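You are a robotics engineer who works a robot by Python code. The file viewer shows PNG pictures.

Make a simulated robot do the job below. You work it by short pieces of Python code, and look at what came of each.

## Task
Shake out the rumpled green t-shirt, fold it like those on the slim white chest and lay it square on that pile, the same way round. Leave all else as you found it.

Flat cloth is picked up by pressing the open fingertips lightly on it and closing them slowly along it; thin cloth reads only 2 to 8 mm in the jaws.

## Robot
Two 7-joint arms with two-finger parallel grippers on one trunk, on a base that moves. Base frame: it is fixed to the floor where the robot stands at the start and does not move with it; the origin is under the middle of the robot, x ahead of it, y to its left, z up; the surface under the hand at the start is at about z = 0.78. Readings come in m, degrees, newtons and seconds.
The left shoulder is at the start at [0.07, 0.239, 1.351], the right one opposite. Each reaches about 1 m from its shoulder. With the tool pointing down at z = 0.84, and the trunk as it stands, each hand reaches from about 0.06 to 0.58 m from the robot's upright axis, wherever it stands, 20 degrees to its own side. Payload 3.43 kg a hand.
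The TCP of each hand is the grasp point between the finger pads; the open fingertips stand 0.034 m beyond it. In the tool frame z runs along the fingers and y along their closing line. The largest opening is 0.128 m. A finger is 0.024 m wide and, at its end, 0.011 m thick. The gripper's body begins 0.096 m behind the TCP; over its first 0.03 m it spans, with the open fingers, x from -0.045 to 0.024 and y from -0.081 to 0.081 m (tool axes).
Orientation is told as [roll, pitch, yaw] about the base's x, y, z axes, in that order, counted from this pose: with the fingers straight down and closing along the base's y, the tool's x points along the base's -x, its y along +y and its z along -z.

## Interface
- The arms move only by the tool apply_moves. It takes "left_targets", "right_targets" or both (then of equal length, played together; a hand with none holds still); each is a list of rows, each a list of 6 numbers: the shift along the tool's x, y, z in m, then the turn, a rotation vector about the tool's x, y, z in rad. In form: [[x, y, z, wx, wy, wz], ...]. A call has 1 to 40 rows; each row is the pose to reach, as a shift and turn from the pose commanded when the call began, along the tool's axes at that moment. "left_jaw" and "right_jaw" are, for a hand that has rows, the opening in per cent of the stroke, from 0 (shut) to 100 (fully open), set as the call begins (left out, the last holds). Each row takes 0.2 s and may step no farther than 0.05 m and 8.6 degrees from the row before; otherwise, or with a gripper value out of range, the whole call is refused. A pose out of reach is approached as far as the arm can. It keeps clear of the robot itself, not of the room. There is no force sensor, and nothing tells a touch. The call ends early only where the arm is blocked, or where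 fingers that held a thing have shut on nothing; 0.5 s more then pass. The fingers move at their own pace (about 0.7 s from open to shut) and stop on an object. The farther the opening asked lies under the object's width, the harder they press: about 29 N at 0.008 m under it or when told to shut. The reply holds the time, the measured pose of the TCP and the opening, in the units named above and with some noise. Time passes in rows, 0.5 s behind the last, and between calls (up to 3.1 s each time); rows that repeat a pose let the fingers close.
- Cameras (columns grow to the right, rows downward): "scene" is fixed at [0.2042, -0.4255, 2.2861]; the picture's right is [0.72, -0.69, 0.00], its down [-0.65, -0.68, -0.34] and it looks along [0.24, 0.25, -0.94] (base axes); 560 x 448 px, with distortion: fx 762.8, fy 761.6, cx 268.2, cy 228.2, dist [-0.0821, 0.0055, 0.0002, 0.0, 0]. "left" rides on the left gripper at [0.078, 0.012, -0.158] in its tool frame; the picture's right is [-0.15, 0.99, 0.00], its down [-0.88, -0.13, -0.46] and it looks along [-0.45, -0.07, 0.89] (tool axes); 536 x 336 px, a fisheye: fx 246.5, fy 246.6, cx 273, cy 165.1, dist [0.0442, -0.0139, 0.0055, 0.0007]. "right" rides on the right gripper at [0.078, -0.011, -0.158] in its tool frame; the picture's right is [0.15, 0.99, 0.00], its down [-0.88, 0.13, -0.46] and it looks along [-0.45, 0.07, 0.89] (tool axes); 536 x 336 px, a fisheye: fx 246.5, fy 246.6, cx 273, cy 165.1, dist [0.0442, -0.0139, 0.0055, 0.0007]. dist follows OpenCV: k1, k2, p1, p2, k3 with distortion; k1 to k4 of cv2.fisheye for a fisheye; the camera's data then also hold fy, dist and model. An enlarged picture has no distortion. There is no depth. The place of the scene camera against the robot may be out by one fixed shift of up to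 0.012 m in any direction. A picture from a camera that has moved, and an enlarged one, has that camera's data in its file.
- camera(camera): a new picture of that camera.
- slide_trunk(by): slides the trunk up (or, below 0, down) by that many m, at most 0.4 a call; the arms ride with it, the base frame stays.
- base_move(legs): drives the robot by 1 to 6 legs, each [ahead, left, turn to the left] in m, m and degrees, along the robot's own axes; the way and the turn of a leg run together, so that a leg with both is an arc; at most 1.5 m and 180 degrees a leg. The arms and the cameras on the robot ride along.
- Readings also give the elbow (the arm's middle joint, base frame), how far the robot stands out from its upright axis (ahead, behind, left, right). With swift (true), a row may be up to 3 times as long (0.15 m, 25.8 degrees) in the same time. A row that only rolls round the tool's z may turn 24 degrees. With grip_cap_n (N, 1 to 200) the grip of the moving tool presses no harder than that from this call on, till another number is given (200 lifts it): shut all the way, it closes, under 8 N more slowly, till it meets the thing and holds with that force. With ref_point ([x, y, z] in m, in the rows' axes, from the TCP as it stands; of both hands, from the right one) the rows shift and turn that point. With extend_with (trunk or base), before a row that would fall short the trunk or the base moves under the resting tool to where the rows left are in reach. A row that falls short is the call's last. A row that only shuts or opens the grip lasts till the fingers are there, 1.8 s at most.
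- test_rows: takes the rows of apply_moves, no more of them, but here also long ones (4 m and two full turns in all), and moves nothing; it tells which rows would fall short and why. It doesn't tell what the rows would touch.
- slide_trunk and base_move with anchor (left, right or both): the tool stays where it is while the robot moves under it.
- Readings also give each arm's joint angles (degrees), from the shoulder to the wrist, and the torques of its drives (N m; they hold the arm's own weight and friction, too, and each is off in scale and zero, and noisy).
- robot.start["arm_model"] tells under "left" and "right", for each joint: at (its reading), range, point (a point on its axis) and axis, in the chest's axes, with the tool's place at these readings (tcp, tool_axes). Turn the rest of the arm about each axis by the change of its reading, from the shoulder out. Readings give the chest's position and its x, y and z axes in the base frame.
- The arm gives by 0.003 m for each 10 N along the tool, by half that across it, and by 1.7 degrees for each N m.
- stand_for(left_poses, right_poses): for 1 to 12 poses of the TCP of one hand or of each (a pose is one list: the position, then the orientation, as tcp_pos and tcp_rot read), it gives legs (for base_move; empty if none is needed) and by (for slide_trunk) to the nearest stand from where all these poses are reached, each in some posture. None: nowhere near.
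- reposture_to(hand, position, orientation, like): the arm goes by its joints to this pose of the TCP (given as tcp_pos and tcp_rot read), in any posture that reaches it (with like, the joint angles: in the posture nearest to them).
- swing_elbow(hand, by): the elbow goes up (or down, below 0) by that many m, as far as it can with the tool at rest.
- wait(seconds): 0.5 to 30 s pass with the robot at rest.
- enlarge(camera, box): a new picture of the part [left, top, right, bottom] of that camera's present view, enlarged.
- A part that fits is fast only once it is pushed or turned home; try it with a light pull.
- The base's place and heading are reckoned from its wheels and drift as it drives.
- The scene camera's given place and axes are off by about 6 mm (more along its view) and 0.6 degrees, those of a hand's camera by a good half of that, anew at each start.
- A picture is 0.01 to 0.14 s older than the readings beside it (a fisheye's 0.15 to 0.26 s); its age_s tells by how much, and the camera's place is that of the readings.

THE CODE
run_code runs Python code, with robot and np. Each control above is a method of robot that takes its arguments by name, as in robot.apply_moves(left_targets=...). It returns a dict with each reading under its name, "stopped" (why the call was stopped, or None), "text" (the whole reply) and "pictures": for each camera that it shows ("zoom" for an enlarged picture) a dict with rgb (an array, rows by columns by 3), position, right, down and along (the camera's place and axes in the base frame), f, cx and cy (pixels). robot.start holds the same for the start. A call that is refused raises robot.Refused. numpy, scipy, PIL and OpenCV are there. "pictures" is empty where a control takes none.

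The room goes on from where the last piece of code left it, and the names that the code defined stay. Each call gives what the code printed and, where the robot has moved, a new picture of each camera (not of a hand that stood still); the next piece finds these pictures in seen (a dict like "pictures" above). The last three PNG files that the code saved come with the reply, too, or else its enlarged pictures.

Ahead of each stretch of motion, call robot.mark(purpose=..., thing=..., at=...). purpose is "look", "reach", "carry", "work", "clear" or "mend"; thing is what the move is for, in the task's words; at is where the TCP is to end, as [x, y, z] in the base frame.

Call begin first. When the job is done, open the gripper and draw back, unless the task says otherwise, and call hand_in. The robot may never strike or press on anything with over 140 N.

Request:
begin()

```text
The code runs in /workdir/runs/start0.
clock: 0.0
left_tcp_pos: [0.6106, 0.0448, 0.9946]
left_tcp_rot: [0.1, 0.2, 0.1]
left_opening: 0.128
left_joint angles: [78.5, 20.0, -91.4, 91.9, 78.9, -85.1, 72.6]
left_joint torques: [31.78, 0.98, 8.85, 2.45, 0.22, 0.16, -0.41]
left_elbow: [0.475, 0.356, 1.268]
right_tcp_pos: [0.4166, -0.315, 1.0011]
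right_tcp_rot: [0.1, 0.1, 0.0]
right_opening: 0.128
right_joint angles: [40.5, 60.3, -50.8, 134.2, -110.4, 100.9, -116.2]
right_joint torques: [13.33, 10.06, 8.96, 3.17, -0.15, -0.01, -0.17]
right_elbow: [0.238, -0.599, 1.186]
trunk travel left (down, up): [-0.831, 0.109]
robot x, y, heading: [-0.0041, -0.0004, 0.2]
stands out: [0.66, 0.3, 0.42, 0.68]
chest position: [0.0052, -0.0016, 1.3508]
chest axes: [[1.0, 0.0, -0.0038], [0.0, 1.0, 0.0012], [0.0038, -0.0012, 1.0]]
at 0 s; pictures: scene, right, left
```

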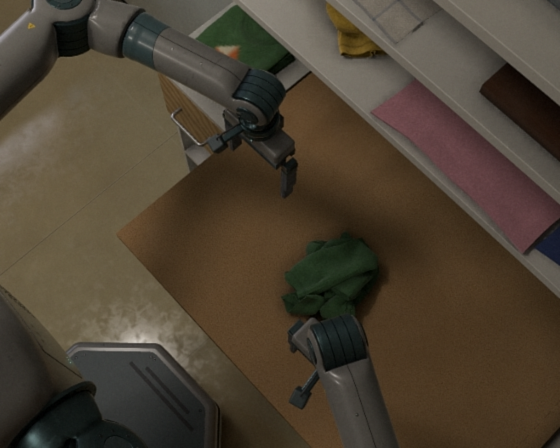

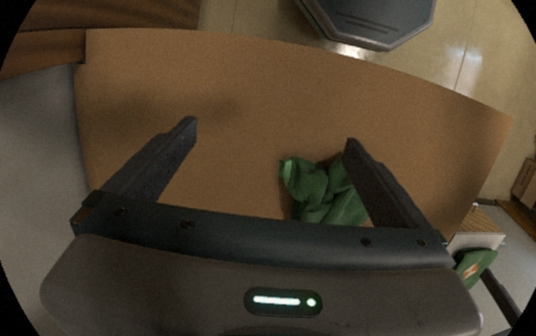

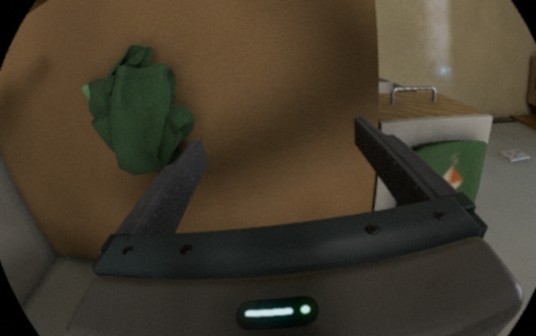

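```python
import numpy as np, cv2, os
from PIL import Image
print(robot.start.keys())
for k,v in robot.start['pictures'].items():
    print(k,{a:(b if a!='rgb' else b.shape) for a,b in v.items()})
print(robot.start['arm_model'])
r=robot.enlarge(camera='scene',box=[160,0,340,144])
print({a:(b if a!='rgb' else b.shape) for a,b in r['pictures']['zoom'].items()})
r2=robot.enlarge(camera='scene',box=[260,210,410,330])
r3=robot.enlarge(camera='left',box=[360,70,536,250])
print(r3['text'])
```

```text
dict_keys(['stopped', 'text', 'clock', 'left_tcp_pos', 'left_tcp_rot', 'left_opening', 'left_joint angles', 'left_joint torques', 'left_elbow', 'right_tcp_pos', 'right_tcp_rot', 'right_opening', 'right_joint angles', 'right_joint torques', 'right_elbow', 'trunk travel left (down, up)', 'robot x, y, heading', 'stands out', 'chest position', 'chest axes', 'pictures', 'arm_model'])
scene {'position': array([ 0.2042, -0.4255,  2.2861]), 'right': array([ 0.7199, -0.6941,  0.    ]), 'down': array([-0.6516, -0.6759, -0.3444]), 'along': array([ 0.239 ,  0.2479, -0.9388]), 'f': 762.8, 'cx': 268.2, 'cy': 228.2, 'fy': 761.6, 'dist': array([-0.0821,  0.0055,  0.0002,  0.    ,  0.    ]), 'model': 'radial', 'age_s': 0.034, 'rgb': (448, 560, 3)}
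right {'position': array([ 0.3387, -0.3265,  1.1596]), 'right': array([-1.476e-01,  9.890e-01,  2.000e-04]), 'down': array([0.8808, 0.1313, 0.4549]), 'along': array([ 0.4498,  0.0674, -0.8906]), 'f': 246.5, 'cx': 273.0, 'cy': 165.1, 'fy': 246.6, 'dist': array([ 0.0442, -0.0139,  0.0055,  0.0007]), 'model': 'fisheye', 'age_s': 0.191, 'rgb': (336, 536, 3)}
left {'position': array([0.5342, 0.0555, 1.1532]), 'right': array([1.442e-01, 9.896e-01, 5.000e-04]), 'down': array([ 0.8819, -0.1287,  0.4535]), 'along': array([ 0.4488, -0.0649, -0.8913]), 'f': 246.5, 'cx': 273.0, 'cy': 165.1, 'fy': 246.6, 'dist': array([ 0.0442, -0.0139,  0.0055,  0.0007]), 'model': 'fisheye', 'age_s': 0.165, 'rgb': (336, 536, 3)}
{'left': {'at': [78.52, 20.03, -91.35, 91.92, 78.94, -85.13, 72.59], 'range': [[-66.0, 170.0], [-23.0, 147.0], [-147.0, 147.0], [2.0, 144.0], [-164.0, 164.0], [-115.0, 115.0], [-172.0, 172.0]], 'point': [[0.0648, 0.1649, 0.0004], [0.0648, 0.241, 0.0003], [0.1832, 0.285, -0.0233], [0.4703, 0.357, -0.0813], [0.5331, 0.2648, -0.0963], [0.6018, 0.0473, -0.1153], [0.6021, 0.0473, -0.1703]], 'axis': [[0.0, -1.0, 0.0012], [0.1953, 0.0012, 0.9807], [-0.9214, -0.3424, 0.1839], [-0.2032, 0.021, -0.9789], [-0.3002, 0.9503, 0.0827], [-0.9537, -0.3008, -0.0045], [-0.0049, 0.0007, 1.0]], 'slides': [False, False, False, False, False, False, False], 'tcp': [0.603, 0.0471, -0.3513], 'tool_axes': [[-1.0, -0.0017, -0.0049], [-0.0017, 1.0, -0.0007], [0.0049, -0.0007, -1.0]]}, 'right': {'at': [40.53, 60.26, -50.79, 134.23, -110.42, 100.94, -116.22], 'range': [[-66.0, 170.0], [-23.0, 147.0], [-147.0, 147.0], [2.0, 144.0], [-164.0, 164.0], [-115.0, 115.0], [-172.0, 172.0]], 'point': [[0.0648, -0.1617, 0.0008], [0.0648, -0.2379, 0.0009], [0.1064, -0.3495, -0.0473], [0.2335, -0.5975, -0.1629], [0.3085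, -0.5141, -0.1532], [0.4074, -0.3124, -0.1094], [0.4077, -0.3124, -0.1644]], 'axis': [[0.0, -1.0, 0.0012], [-0.7576, -0.0008, -0.6527], [0.3238, -0.8687, -0.3748], [0.2288, -0.3125, 0.9219], [0.432, 0.8813, 0.1915], [-0.8974, 0.4412, -0.0062], [0.0063, -0.0012, -1.0]], 'slides': [False, False, False, False, False, False, False], 'tcp': [0.4089, -0.3127, -0.3454], 'tool_axes': [[-1.0, -0.0006, -0.0063], [-0.0006, 1.0, -0.0012], [0.0063, -0.0012, -1.0]]}}
{'position': array([ 0.2042, -0.4255,  2.2861]), 'right': array([ 0.7199, -0.6941,  0.    ]), 'down': array([-0.6516, -0.6759, -0.3444]), 'along': array([ 0.239 ,  0.2479, -0.9388]), 'f': 2322.6, 'cx': 335.9, 'cy': 702.3, 'age_s': 0.034, 'rgb': (445, 560, 3)}
1.53 times; it has an f, cx and cy of its own
at 0 s; pictures: 002_zoom.png, 003_zoom.png, 004_zoom.png
```

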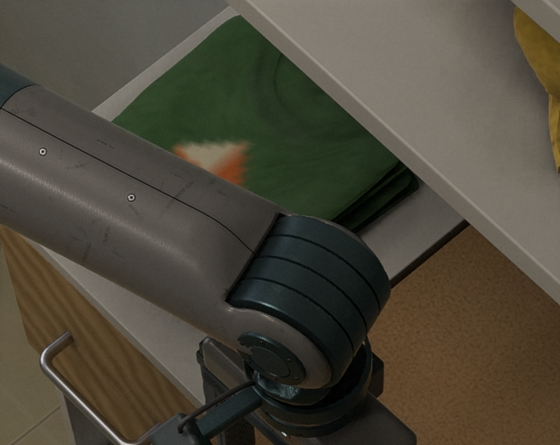

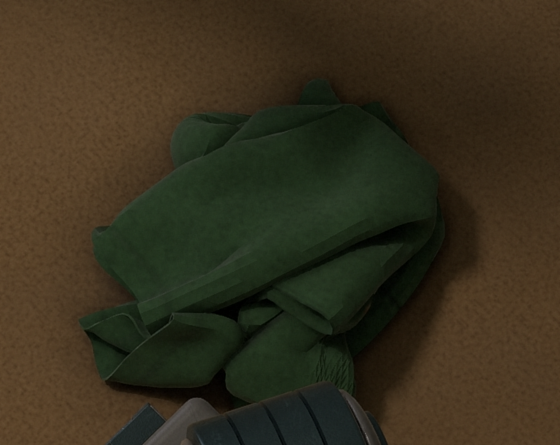

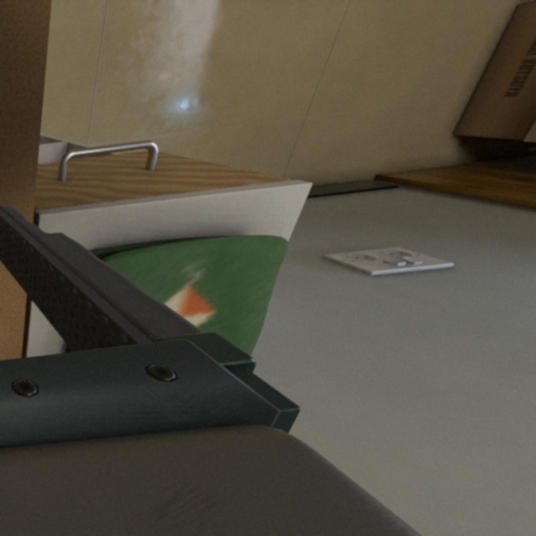

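```python
from scipy.spatial.transform import Rotation as Rot
from scipy.optimize import least_squares
def ray(c,u,v):
    f=c['f']; fy=c.get('fy',f)
    m=c.get('model',None)
    K=np.array([[f,0,c['cx']],[0,fy,c['cy']],[0,0,1.]])
    p=np.array([[[u,v]]],float)
    if m=='fisheye':
        xd=(u-c['cx'])/f; yd=(v-c['cy'])/fy
        td=np.hypot(xd,yd); k=c['dist']; t=td
        for _ in range(30):
            t=td/(1+k[0]*t**2+k[1]*t**4+k[2]*t**6+k[3]*t**8)
        s=np.sin(t)/max(td,1e-9)
        d=xd*s*c['right']+yd*s*c['down']+np.cos(t)*c['along']
        return d/np.linalg.norm(d)
    elif m=='radial':
        x,y=cv2.undistortPoints(p,K,np.array(c['dist']))[0,0]
    else:
        x=(u-c['cx'])/f; y=(v-c['cy'])/fy
    d=x*c['right']+y*c['down']+c['along']
    return d/np.linalg.norm(d)
def onz(c,u,v,z):
    d=ray(c,u,v); t=(z-c['position'][2])/d[2]
    return c['position']+t*d
def proj(c,P):
    P=np.atleast_2d(np.array(P,float))-c['position']
    X=P@c['right'];Y=P@c['down'];Z=P@c['along']
    f=c['f']; fy=c.get('fy',f); m=c.get('model',None)
    if m=='fisheye':
        r=np.hypot(X,Y); t=np.arctan2(r,Z); k=c['dist']
        td=t*(1+k[0]*t**2+k[1]*t**4+k[2]*t**6+k[3]*t**8)
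        x=X/np.maximum(r,1e-9)*td; y=Y/np.maximum(r,1e-9)*td
    elif m=='radial':
        x=X/Z;y=Y/Z;k=c['dist'];r2=x*x+y*y
        s=1+k[0]*r2+k[1]*r2**2+k[4]*r2**3
        x,y=x*s+2*k[2]*x*y+k[3]*(r2+2*x*x), y*s+k[2]*(r2+2*y*y)+2*k[3]*x*y
    else:
        x=X/Z;y=Y/Z
    return np.stack([x*f+c['cx'],y*fy+c['cy']],1)
def tri(obs):
    A=np.zeros((3,3));b=np.zeros(3)
    for c,u,v in obs:
        d=ray(c,u,v);M=np.eye(3)-np.outer(d,d);A+=M;b+=M@c['position']
    P=np.linalg.solve(A,b)
    err=[np.linalg.norm(np.cross(P-c['position'],ray(c,u,v))) for c,u,v in obs]
    return P.round(4),np.round(err,4)
def topview(c,z,x0,x1,y0,y1,res=0.001,grid=0.05,gain=1.0):
    # picture: up = +x, left = +y
    xs=np.arange(x1,x0,-res); ys=np.arange(y1,y0,-res)
    YY,XX=np.meshgrid(ys,xs)
    P=np.stack([XX.ravel(),YY.ravel(),np.full(XX.size,z)],1)
    uv=proj(c,P).astype(np.float32)
    im=cv2.remap(c['rgb'],uv[:,0].reshape(XX.shape),uv[:,1].reshape(XX.shape),cv2.INTER_CUBIC)
    im=np.clip(im.astype(float)*gain,0,255).astype(np.uint8).copy()
    if grid:
        ov=im.copy()
        for x in np.arange(np.ceil(x0/grid)*grid,x1,grid):
            r=int(round((x1-x)/res)); cv2.line(ov,(0,r),(im.shape[1],r),(255,255,255),1)
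        for y in np.arange(np.ceil(y0/grid)*grid,y1,grid):
            q=int(round((y1-y)/res)); cv2.line(ov,(q,0),(q,im.shape[0]),(255,255,255),1)
        im=cv2.addWeighted(ov,0.18,im,0.82,0)
        for x in np.arange(np.ceil(x0/grid)*grid,x1,grid):
            r=int(round((x1-x)/res)); cv2.putText(im,'%.2f'%x,(2,r-2),0,0.38,(255,255,0),1)
        for y in np.arange(np.ceil(y0/grid)*grid,y1,grid):
            q=int(round((y1-y)/res)); cv2.putText(im,'%.2f'%y,(q-16,12),0,0.35,(255,255,0),1)
    return im
def save(im,name): Image.fromarray(im).save(name)
def up(c,s=2,gain=1.3): return np.clip(cv2.resize(c['rgb'],None,fx=s,fy=s,interpolation=cv2.INTER_CUBIC).astype(float)*gain,0,255).astype(np.uint8)
P0=robot.start['pictures']
save(up(P0['scene']),'a.png');save(up(P0['left']),'b.png');save(up(P0['right']),'c.png')
S,Lc,Rc=P0['scene'],P0['left'],P0['right']
print('table corner',tri([(S,117,235),(Rc,513,119)]))
print(onz(Rc,86,30,0.78), onz(S,117,235,.78), onz(S,311,72,.78))
```

```text
table corner (array([0.3434, 0.172 , 0.8038]), array([0.0025, 0.0025]))
[ 0.32093051 -0.65263447  0.78      ] [0.34812556 0.18194158 0.78      ] [0.92212357 0.17834364 0.78      ]
at 0 s; pictures: a.png, b.png, c.png
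```

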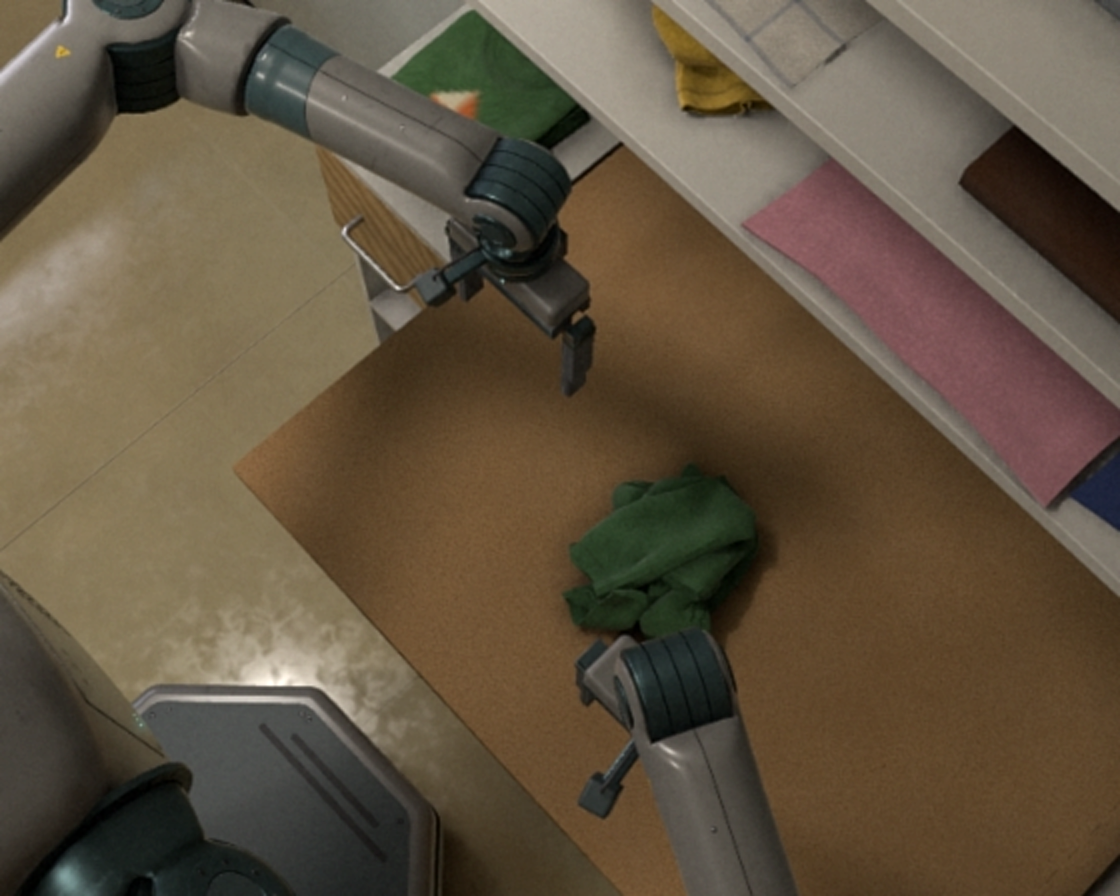

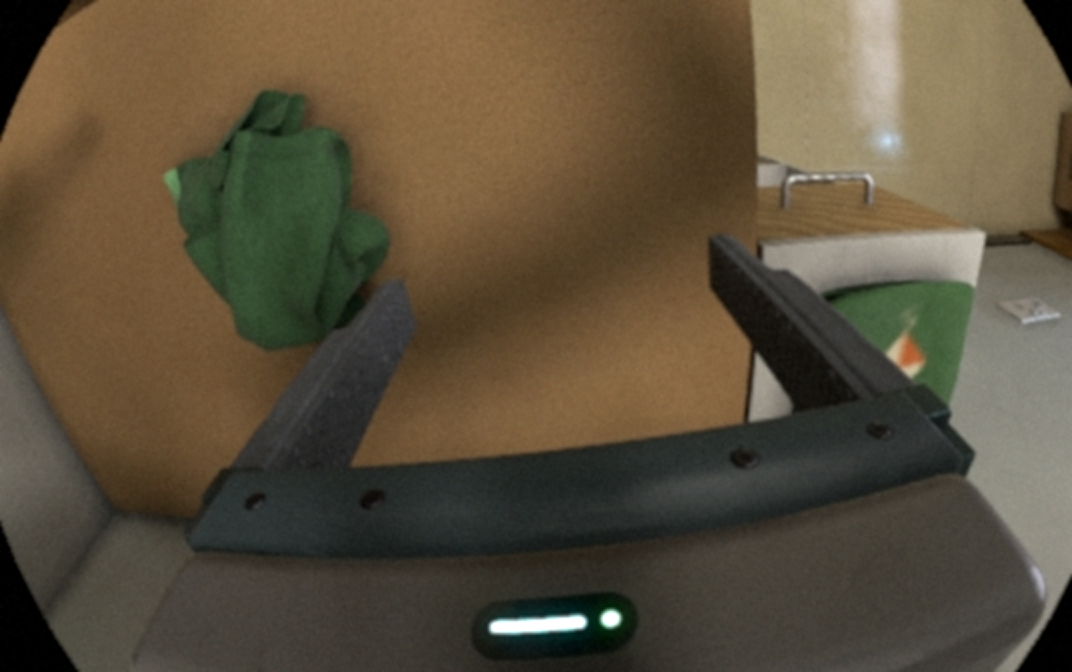

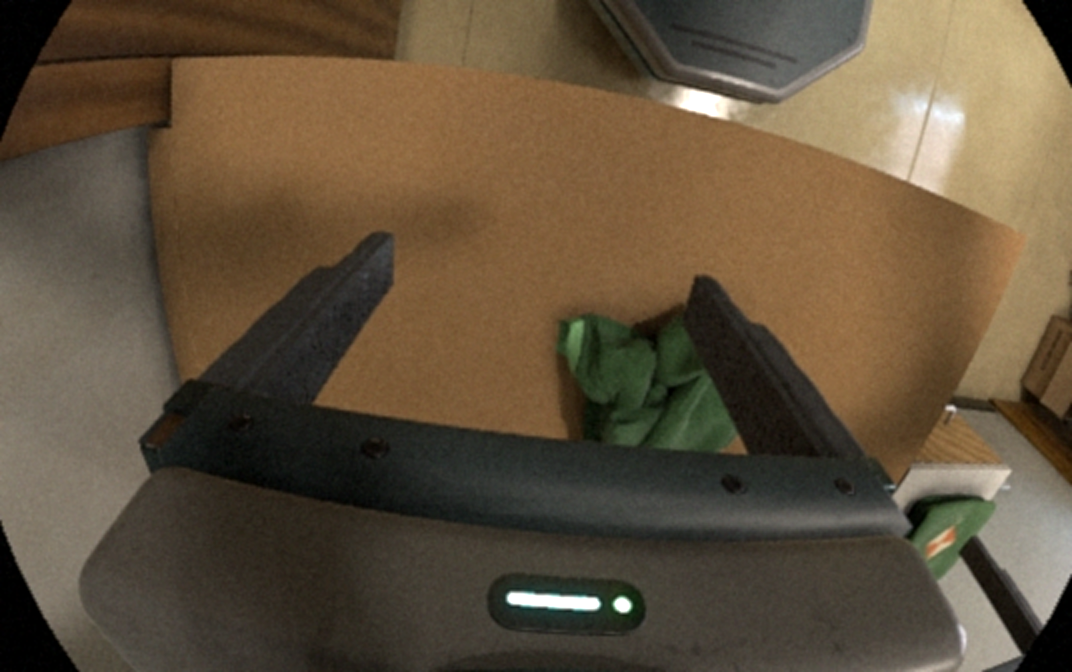

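```python
save(topview(S,0.78,0.2,1.25,-0.85,0.6,0.0014,0.1,1.4),'a.png')
save(topview(Lc,0.78,0.2,1.25,-0.85,0.6,0.0014,0.1,1.3),'b.png')
save(topview(Rc,0.78,0.2,1.25,-0.85,0.6,0.0014,0.1,1.3),'c.png')
```

```text
at 0 s; pictures: a.png, b.png, c.png
```

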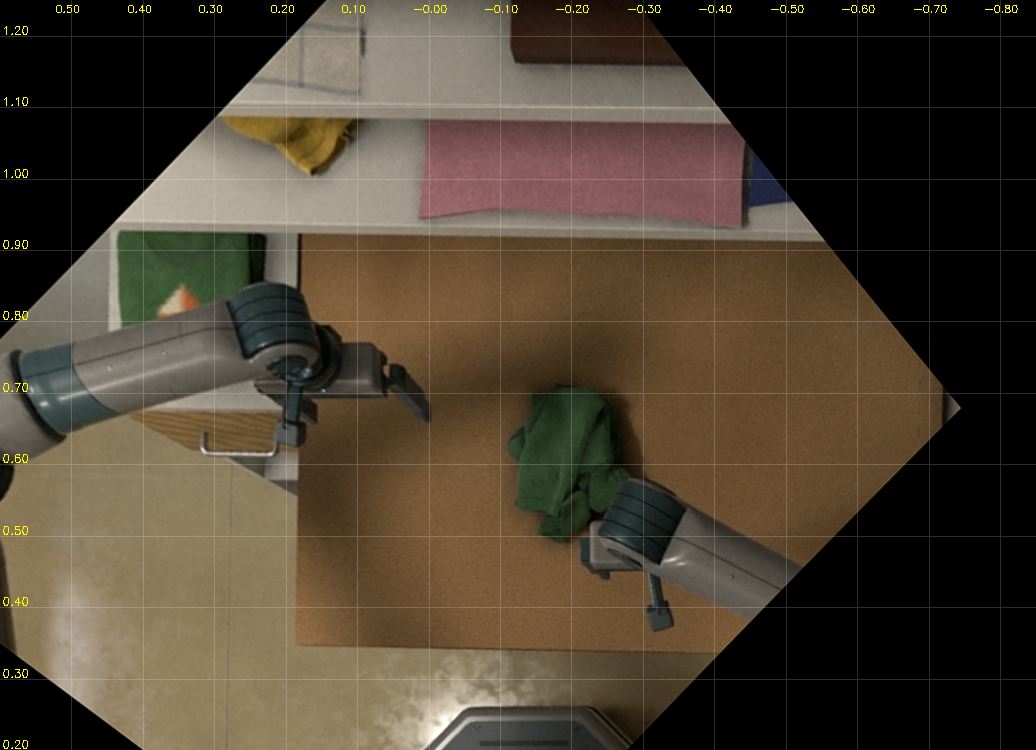

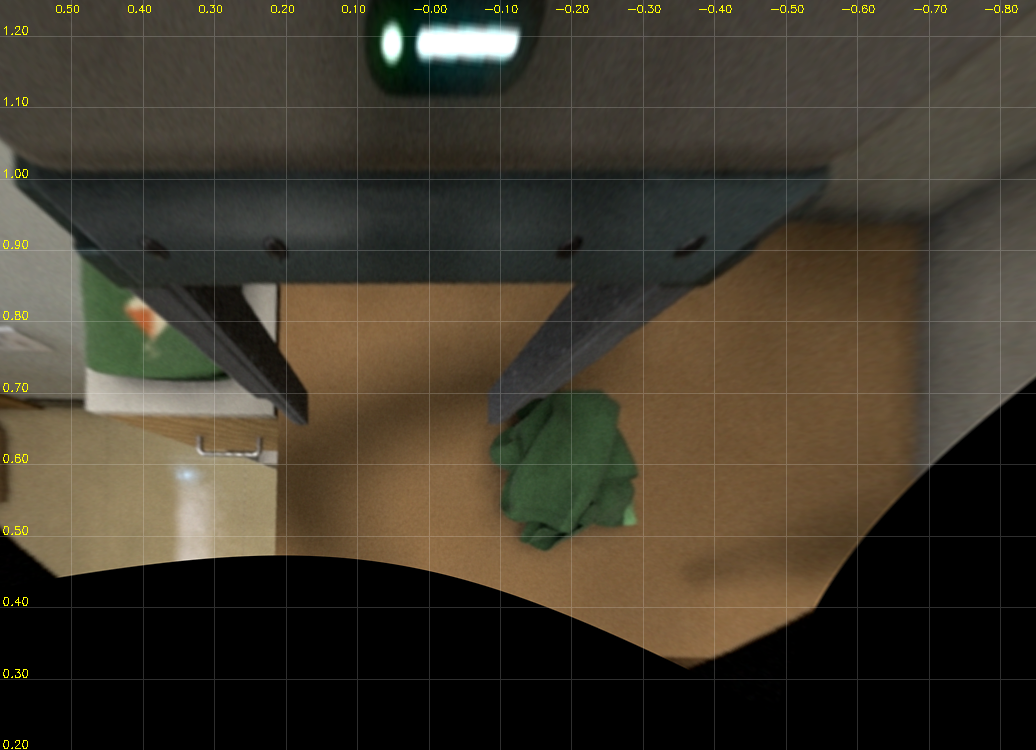

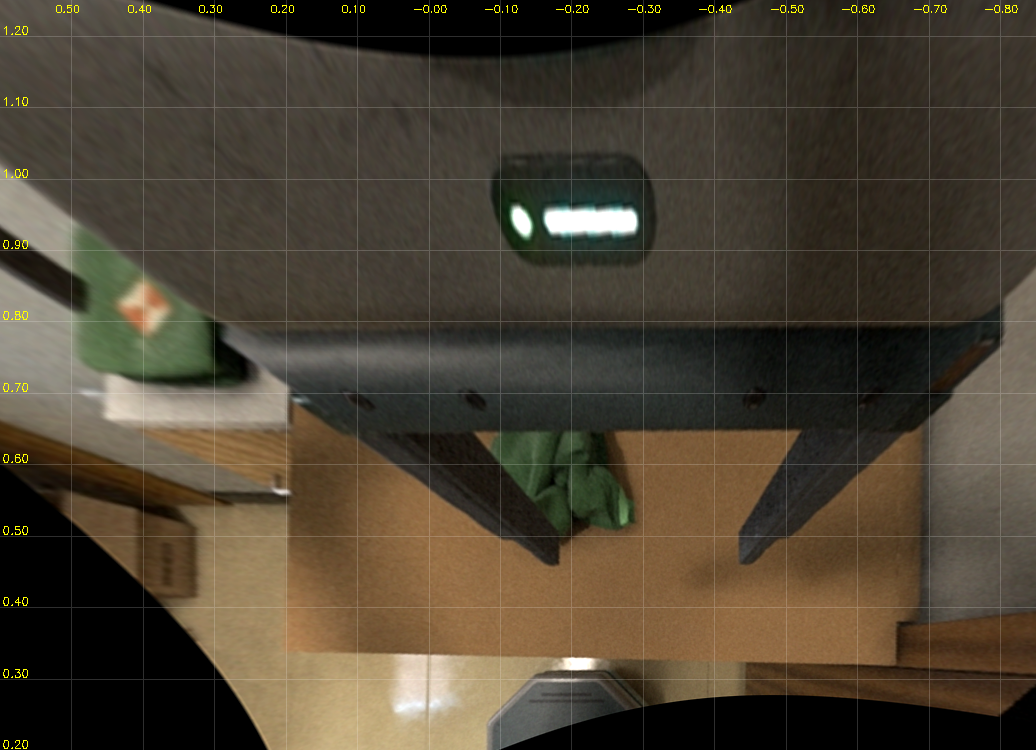

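```python
def zoom(cam,box,gain=1.4,name=None,s=1.6):
    z=robot.enlarge(camera=cam,box=[int(b) for b in box])['pictures']['zoom']
    if name: save(up(z,s,gain),name)
    return z
z1=zoom('scene',[400,0,560,128],name='a.png')
z2=zoom('scene',[272,222,392,328],1.9,name='b.png',s=1.8)
z3=zoom('left',[70,35,210,185],1.7,name='c.png',s=1.8)
```

```text
at 0 s; pictures: a.png, b.png, c.png
```

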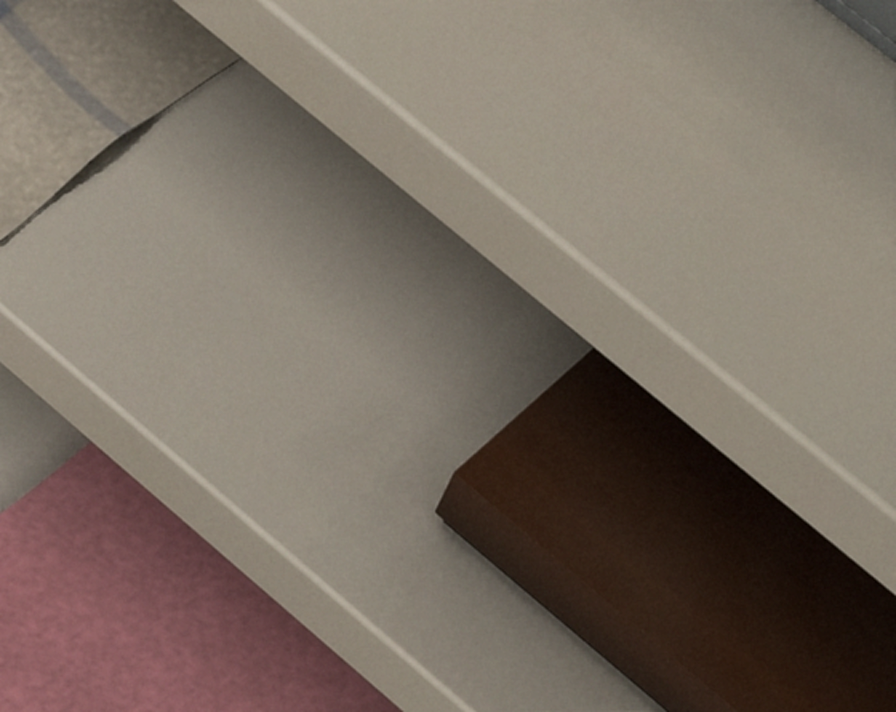

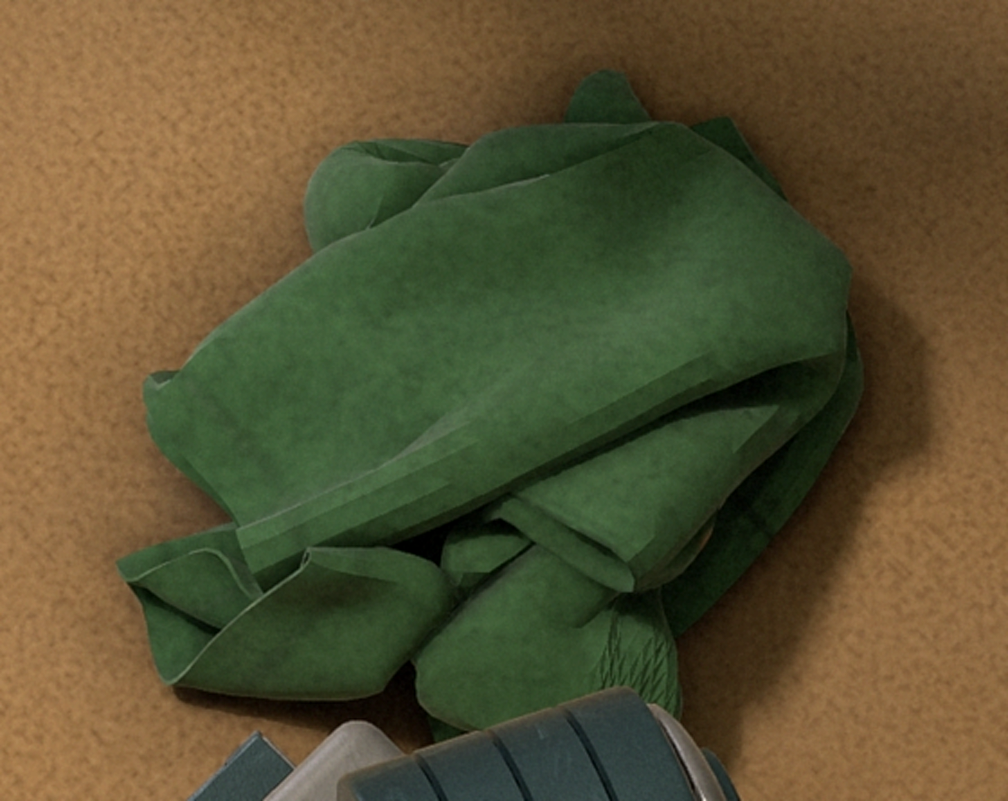

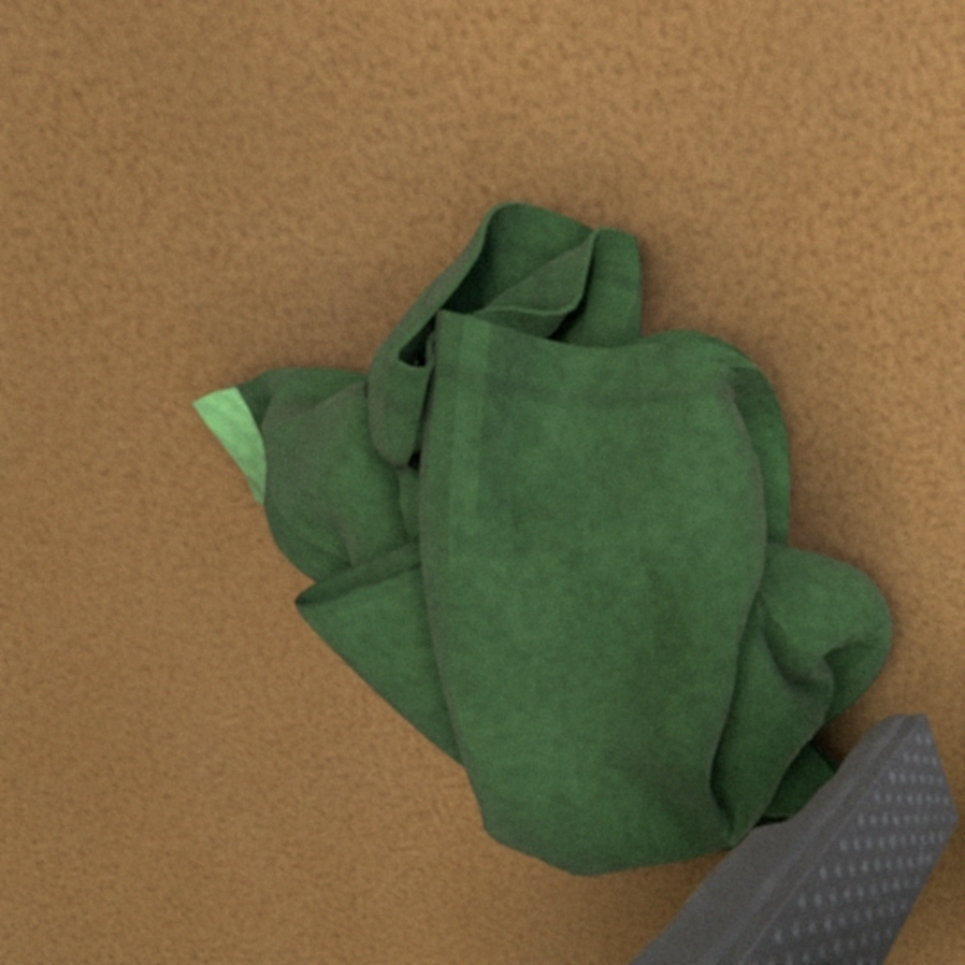

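```python
z4=zoom('right',[270,145,380,230],1.7,name='a.png',s=1.8)
z5=zoom('right',[0,0,220,140],1.4,name='b.png',s=1.8)
z6=zoom('right',[440,190,520,300],1.4,name='c.png',s=1.8)
```

```text
at 0 s; pictures: a.png, b.png, c.png
```

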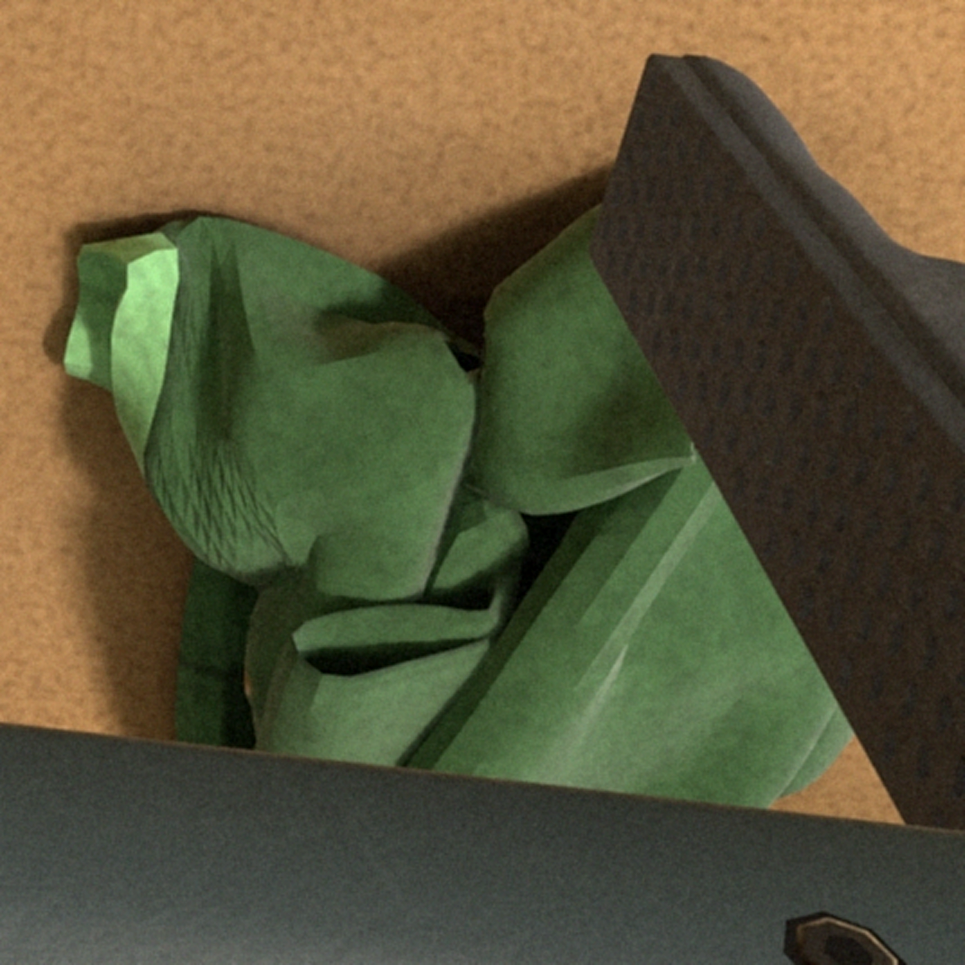

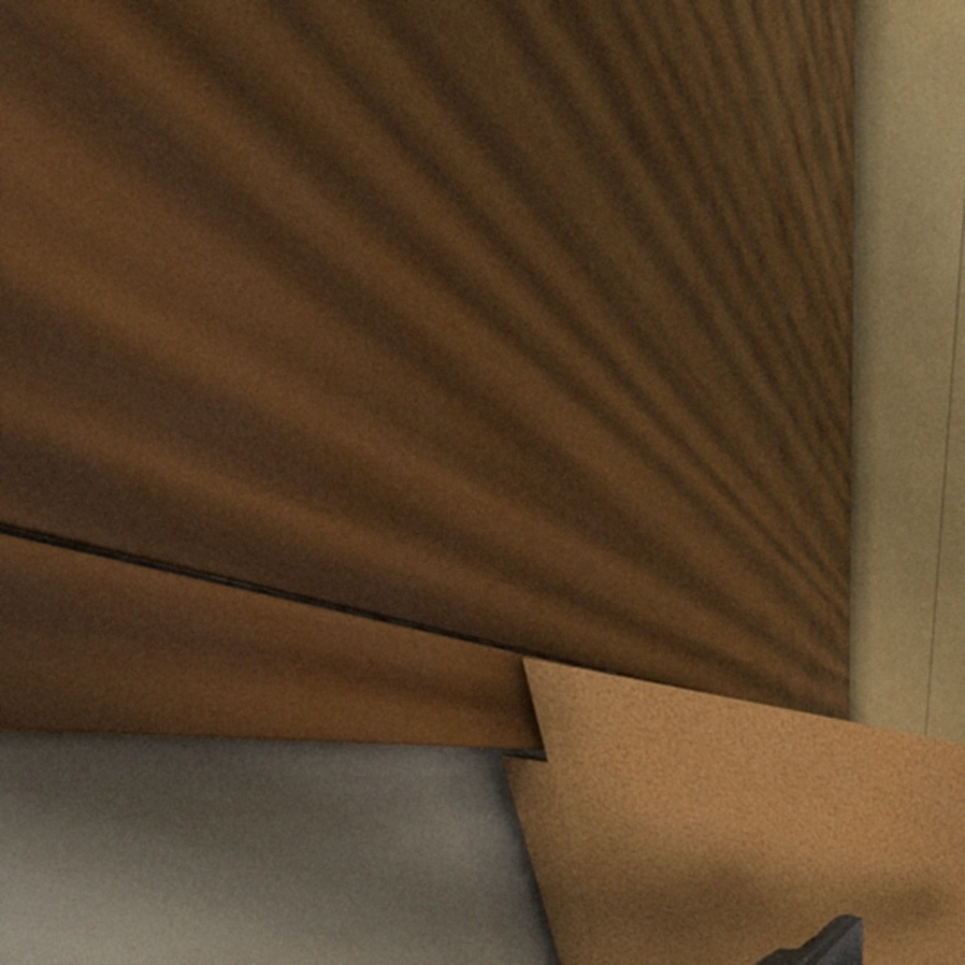

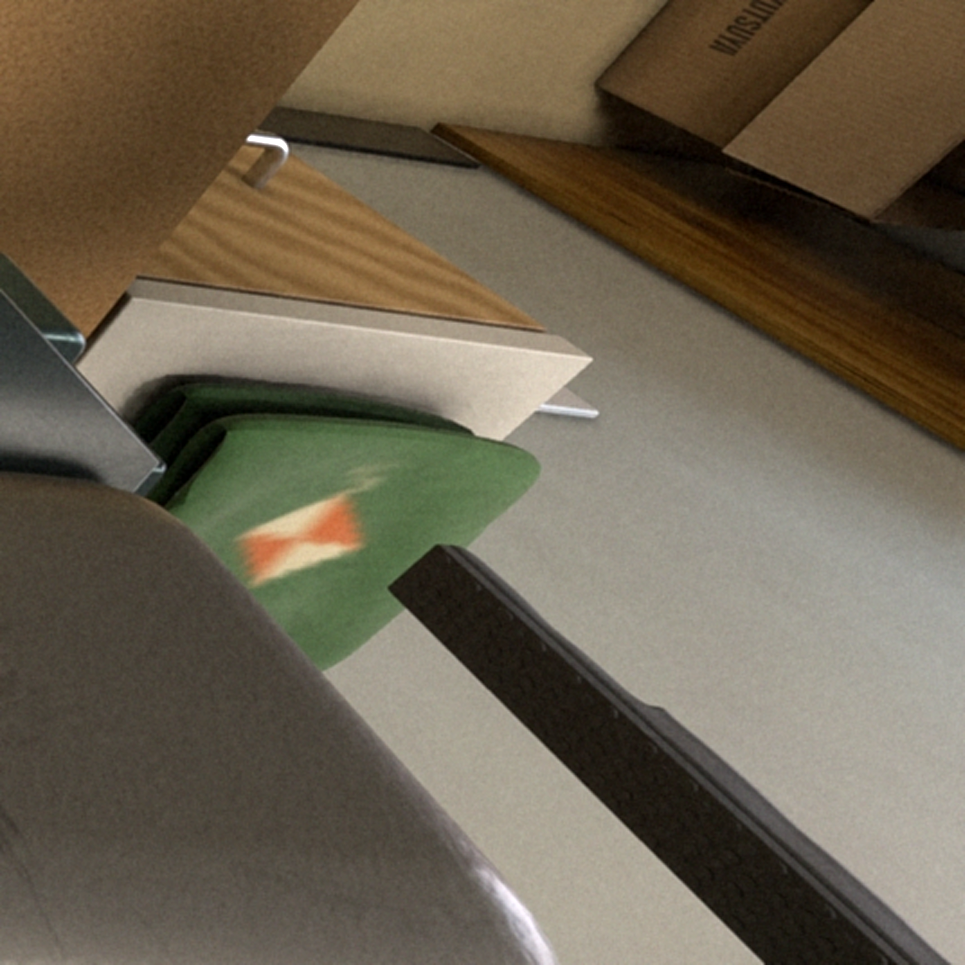

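```python
R0=np.diag([-1.,1,-1])
def rot_of(rpy): return Rot.from_euler('xyz',rpy,degrees=True).as_matrix()@R0
def rpy_of(R): return Rot.from_matrix(R@R0.T).as_euler('xyz',degrees=True)
st=robot.start
def tips(pos,R,op):
    pts=[]
    for s in(-1,1):
        for x in(-.012,.012):
            for y in (op/2,op/2+.011):
                pts.append(np.array(pos)+R@np.array([x,s*y,.034]))
    return np.array(pts)
def draw(z,P,s=1.6,gain=1.5,col=(255,0,0)):
    im=up(z,s,gain).copy()
    for u,v in proj(z,P): cv2.circle(im,(int(round((u+.5)*s-.5)),int(round((v+.5)*s-.5))),2,col,-1)
    return im
TL=tips(st['left_tcp_pos'],rot_of(st['left_tcp_rot']),.128)
TR=tips(st['right_tcp_pos'],rot_of(st['right_tcp_rot']),.128)
za=zoom('left',[170,110,230,170]);zb=zoom('left',[335,95,395,155])
zc=zoom('right',[160,95,220,155]);zd=zoom('right',[325,115,385,175])
save(np.vstack([np.hstack([draw(za,TL,1),draw(zb,TL,1)]),np.hstack([draw(zc,TR,1),draw(zd,TR,1)])]),'a.png')
ze=zoom('scene',[210,110,320,210]);save(draw(ze,TL,1.8,2),'b.png')
def zp(z,u,v,s): return (z,(u+.5)/s-.5,(v+.5)/s-.5)
print('door floor',onz(*zp(z5,850,100,1.8),0),onz(*zp(z5,850,700,1.8),0))
print('frame',onz(*zp(z5,525,658,1.8),.78),onz(*zp(z5,545,760,1.8),.78),onz(*zp(z5,505,757,1.8),.78))
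zl=r3['pictures']['zoom']
print('chest FL',tri([zp(z6,592,359,1.8),(zl,311,183)]))
print('chest FR',tri([zp(z6,133,294,1.8),(zl,38,212)]))
print('kite tip',tri([zp(z6,350,492,1.8),(zl,190,283)]))
print('back wall floor',onz(*zp(z6,300,110,1.8),0),onz(zl,350,181,0))
```

```text
door floor [-0.4487392  -0.67339862  0.        ] [ 0.25697169 -0.67930326  0.        ]
frame [ 0.31997252 -0.6510685   0.78      ] [ 0.37982041 -0.65566951  0.78      ] [ 0.38201692 -0.68302165  0.78      ]
chest FL (array([0.6879, 0.5093, 0.7539]), array([0.001, 0.001]))
chest FR (array([0.6746, 0.225 , 0.7615]), array([0.0003, 0.0003]))
kite tip (array([0.7677, 0.3806, 0.7906]), array([0.0008, 0.0008]))
back wall floor [0.97017024 1.31367979 0.        ] [0.98646748 1.48228471 0.        ]
at 0 s; pictures: a.png, b.png
```

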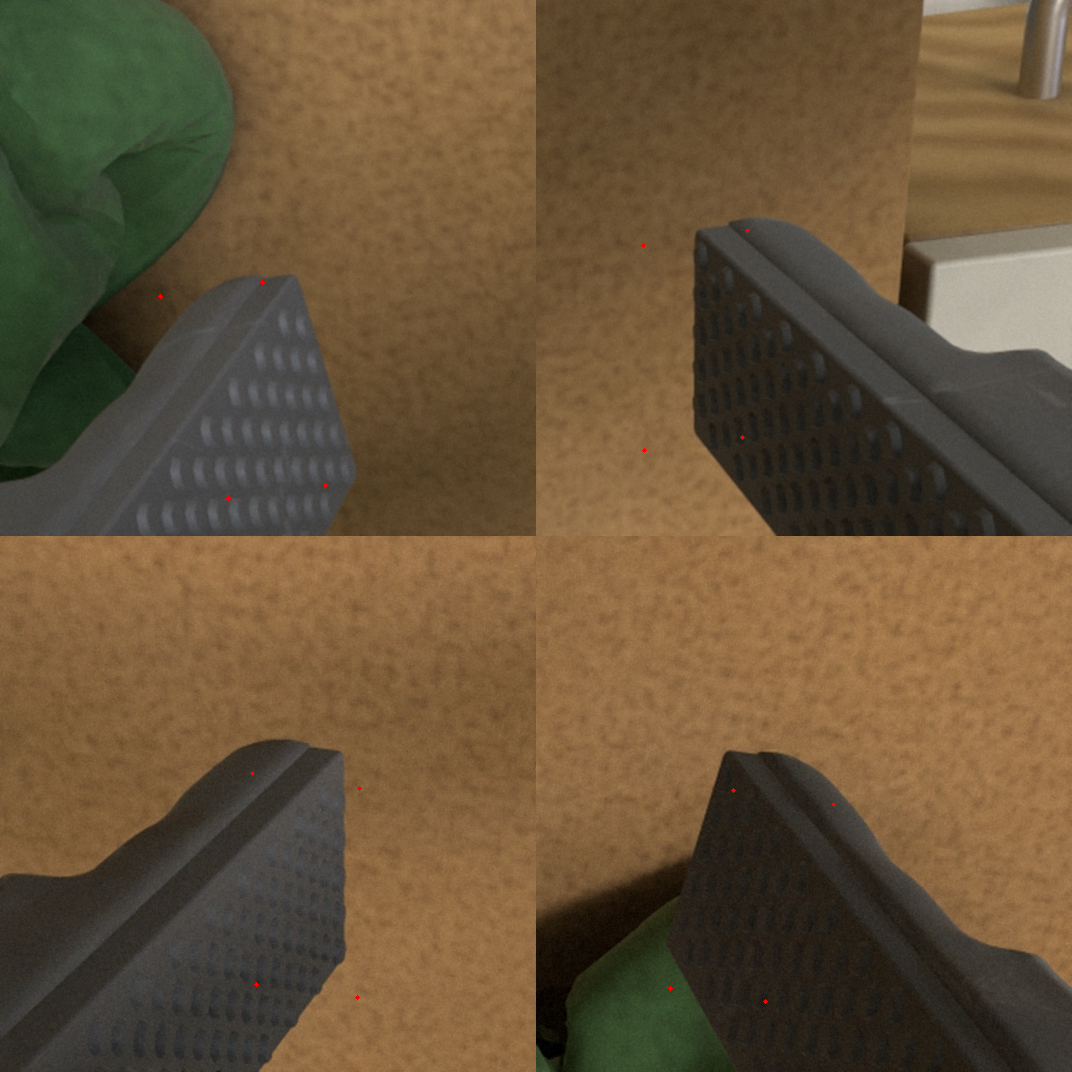

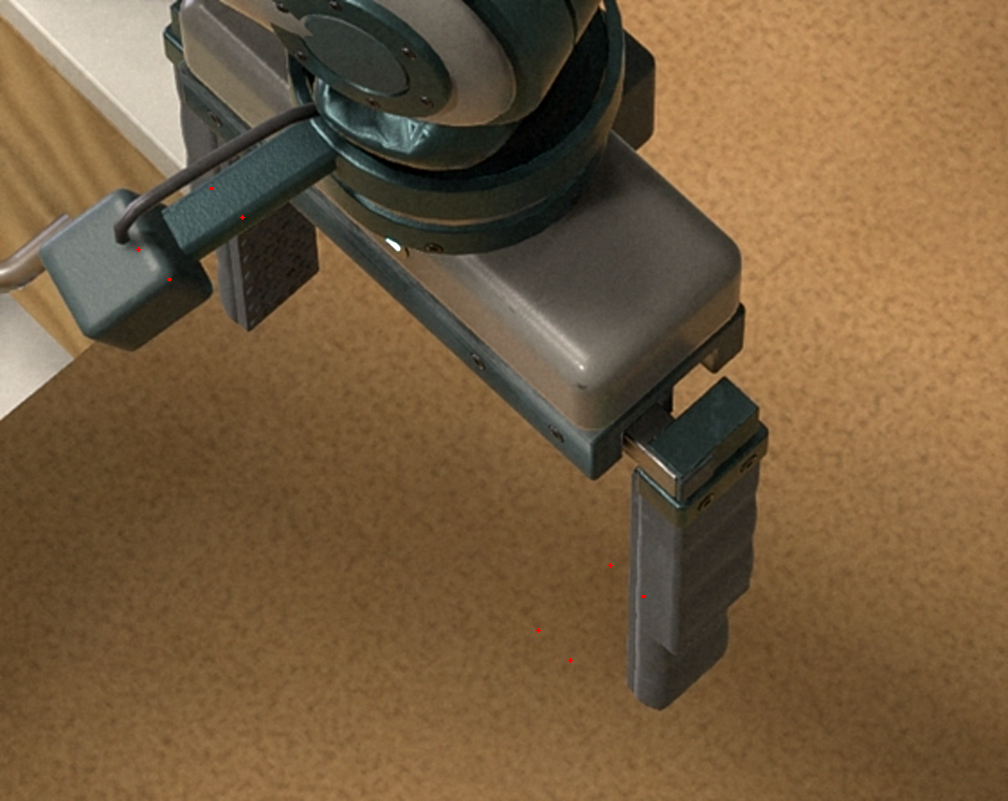

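```python
CAL={'scene':np.zeros(6),'left':np.zeros(6),'right':np.zeros(6)}
ZT=0.78
def corr(c,name,d=None):
    d=CAL[name] if d is None else d
    A=np.stack([c['right'],c['down'],c['along']],1)
    U,_,Vt=np.linalg.svd(A);A=U@Vt
    A2=A@Rot.from_rotvec(d[3:]).as_matrix()
    o=dict(c);o['position']=c['position']+A@d[:3];o['right'],o['down'],o['along']=A2.T
    return o
def nopic(c): return {k:v for k,v in c.items() if k!='rgb'}
KNOWN=[] # (name,cam,u,v,P,sigma_m)
MATCH=[] # ((name,cam,u,v),(name,cam,u,v)) on table
def addk(name,z,u,v,P,s=1,sig=.0007): KNOWN.append((name,nopic(z),(u+.5)/s-.5,(v+.5)/s-.5,np.array(P),sig))
# tips order: s=-1:(x-,in),(x-,out),(x+,in),(x+,out); s=+1 ...
addk('left',za,296,276,TL[2]);addk('left',za,356,477,TL[0])
addk('left',zb,696-536,231,TL[6]);addk('left',zb,695-536,432,TL[4])
addk('right',zc,343,752-536,TR[2]);addk('right',zc,345,957-536,TR[0])
addk('right',zd,727-536,751-536,TR[6]);addk('right',zd,667-536,943-536,TR[4])
addk('scene',ze,247,331,TL[6],1.8,.001);addk('scene',ze,318,270,TL[4],1.8,.001);addk('scene',ze,628,686,TL[2],1.8,.001)
def patch(name,base,x,y,half=.06,z=None):
    z=ZT if z is None else z
    c=corr(base,name)
    uv=proj(c,[[x+a,y+b,z] for a in(-half,half) for b in(-half,half)])
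    H,W=base['rgb'].shape[:2]
    box=[max(0,uv[:,0].min()),max(0,uv[:,1].min()),min(W,uv[:,0].max()),min(H,uv[:,1].max())]
    zz=robot.enlarge(camera=name,box=[int(b) for b in box])['pictures']['zoom']
    return zz
def hp(im):
    g=np.log(im.astype(np.float32).mean(2)+10)
    return cv2.GaussianBlur(g,(0,0),1.5)-cv2.GaussianBlur(g,(0,0),7)
def match(n1,z1,n2,z2,x,y,half=.06,t=.022,res=.0005):
    c1,c2=corr(z1,n1),corr(z2,n2)
    a=hp(topview(c1,ZT,x-half,x+half,y-half,y+half,res,0));b=hp(topview(c2,ZT,x-half,x+half,y-half,y+half,res,0))
    n=a.shape[0];k=int(t/res);m=n//2
    T=a[m-k:m+k+1,m-k:m+k+1]
    r=cv2.matchTemplate(b,T,cv2.TM_CCOEFF_NORMED)
    _,mx,_,loc=cv2.minMaxLoc(r)
    P1=[x+half-m*res,y+half-m*res,ZT];P2=[x+half-(loc[1]+k)*res,y+half-(loc[0]+k)*res,ZT]
    return mx,np.array(P2)-P1,((n1,nopic(z1),*proj(c1,P1)[0]),(n2,nopic(z2),*proj(c2,P2)[0]))
def solve():
    global ZT
    def res(p):
        D={'scene':p[:6],'left':p[6:12],'right':p[12:18]};zt=p[18];out=[]
        for n,c,u,v,P,sig in KNOWN:
            cc=corr(c,n,D[n]);out+=list(np.cross(P-cc['position'],ray(cc,u,v))/sig)
        for a,b in MATCH:
            out+=list((onz(corr(a[1],a[0],D[a[0]]),a[2],a[3],zt)-onz(corr(b[1],b[0],D[b[0]]),b[2],b[3],zt))[:2]/.0015)
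        out+=list(p[:3]/.01)+list(p[3:6]/.01)+list(p[6:9]/.003)+list(p[9:12]/.006)+list(p[12:15]/.003)+list(p[15:18]/.006)+[(zt-.78)/.01]
        return np.array(out)
    p0=np.r_[CAL['scene'],CAL['left'],CAL['right'],ZT]
    s=least_squares(res,p0,loss='soft_l1',f_scale=2,x_scale=.01)
    p=s.x;CAL.update(scene=p[:6],left=p[6:12],right=p[12:18]);ZT=p[18]
    print(np.round(p,4),'rms',np.sqrt(np.mean(s.fun**2)).round(2),'sd zt',np.sqrt(np.linalg.inv(s.jac.T@s.jac)[18,18]).round(4))
solve()
base={'scene':S,'left':Lc,'right':Rc}
for (x,y,names) in [(.55,.1,'scene left right'),(.55,-.02,'scene left'),(.42,.1,'scene right'),(.42,-.05,'scene right'),(.42,-.18,'scene right'),(.78,-.08,'scene left'),(.65,-.38,'scene left'),(.6,-.35,'left right'),(.45,-.35,'left right'),(.68,-.58,'scene left'),(.46,-.58,'left right')]:
    ns=names.split();Z={n:patch(n,base[n],x,y) for n in ns}
    for i in range(len(ns)):
        for j in range(i+1,len(ns)):
            mx,d,m=match(ns[i],Z[ns[i]],ns[j],Z[ns[j]],x,y)
            print(x,y,ns[i],ns[j],round(mx,2),d.round(4))
            if mx>.45: MATCH.append(m)
solve()
save(topview(corr(S,'scene'),ZT,0.2,1.25,-0.85,0.6,0.0014,0.1,1.4),'a.png')
```

```text
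[-9.1e-03 -5.8e-03  9.4e-03  5.2e-03 -7.8e-03  6.6e-03 -3.8e-03  7.0e-04
  3.1e-03 -1.0e-03 -3.1e-03  2.7e-03  8.0e-04  3.5e-03  1.1e-03 -3.4e-03
  3.0e-04  2.5e-03  7.8e-01] rms 0.55 sd zt 0.01
0.55 0.1 scene left 0.93 [0.     0.0005 0.    ]
0.55 0.1 scene right 0.89 [-0.002  -0.0045  0.    ]
0.55 0.1 left right 0.92 [-0.0025 -0.005   0.    ]
0.55 -0.02 scene left 0.94 [0.    0.001 0.   ]
0.42 0.1 scene right 0.91 [-0.001 -0.004  0.   ]
0.42 -0.05 scene right 0.95 [-0.001  -0.0025  0.    ]
0.42 -0.18 scene right 0.87 [-0.001  -0.0015  0.    ]
0.78 -0.08 scene left 0.92 [-0.002   0.0015  0.    ]
0.65 -0.38 scene left 0.91 [-0.001  0.004  0.   ]
0.6 -0.35 left right 0.87 [-0.002 -0.004  0.   ]
0.45 -0.35 left right 0.92 [-0.0015 -0.004   0.    ]
0.68 -0.58 scene left 0.91 [-0.0015  0.0055  0.    ]
0.46 -0.58 left right 0.42 [-0.0015 -0.0045  0.    ]
[-9.200e-03 -7.900e-03  8.300e-03  3.600e-03 -7.800e-03  7.400e-03
 -3.800e-03  5.000e-04  3.100e-03 -2.200e-03 -2.900e-03  2.400e-03
  6.000e-04  3.200e-03  9.000e-04 -4.700e-03  1.500e-03  3.100e-03
  7.763e-01] rms 0.46 sd zt 0.0021
at 0 s; pictures: a.png
```

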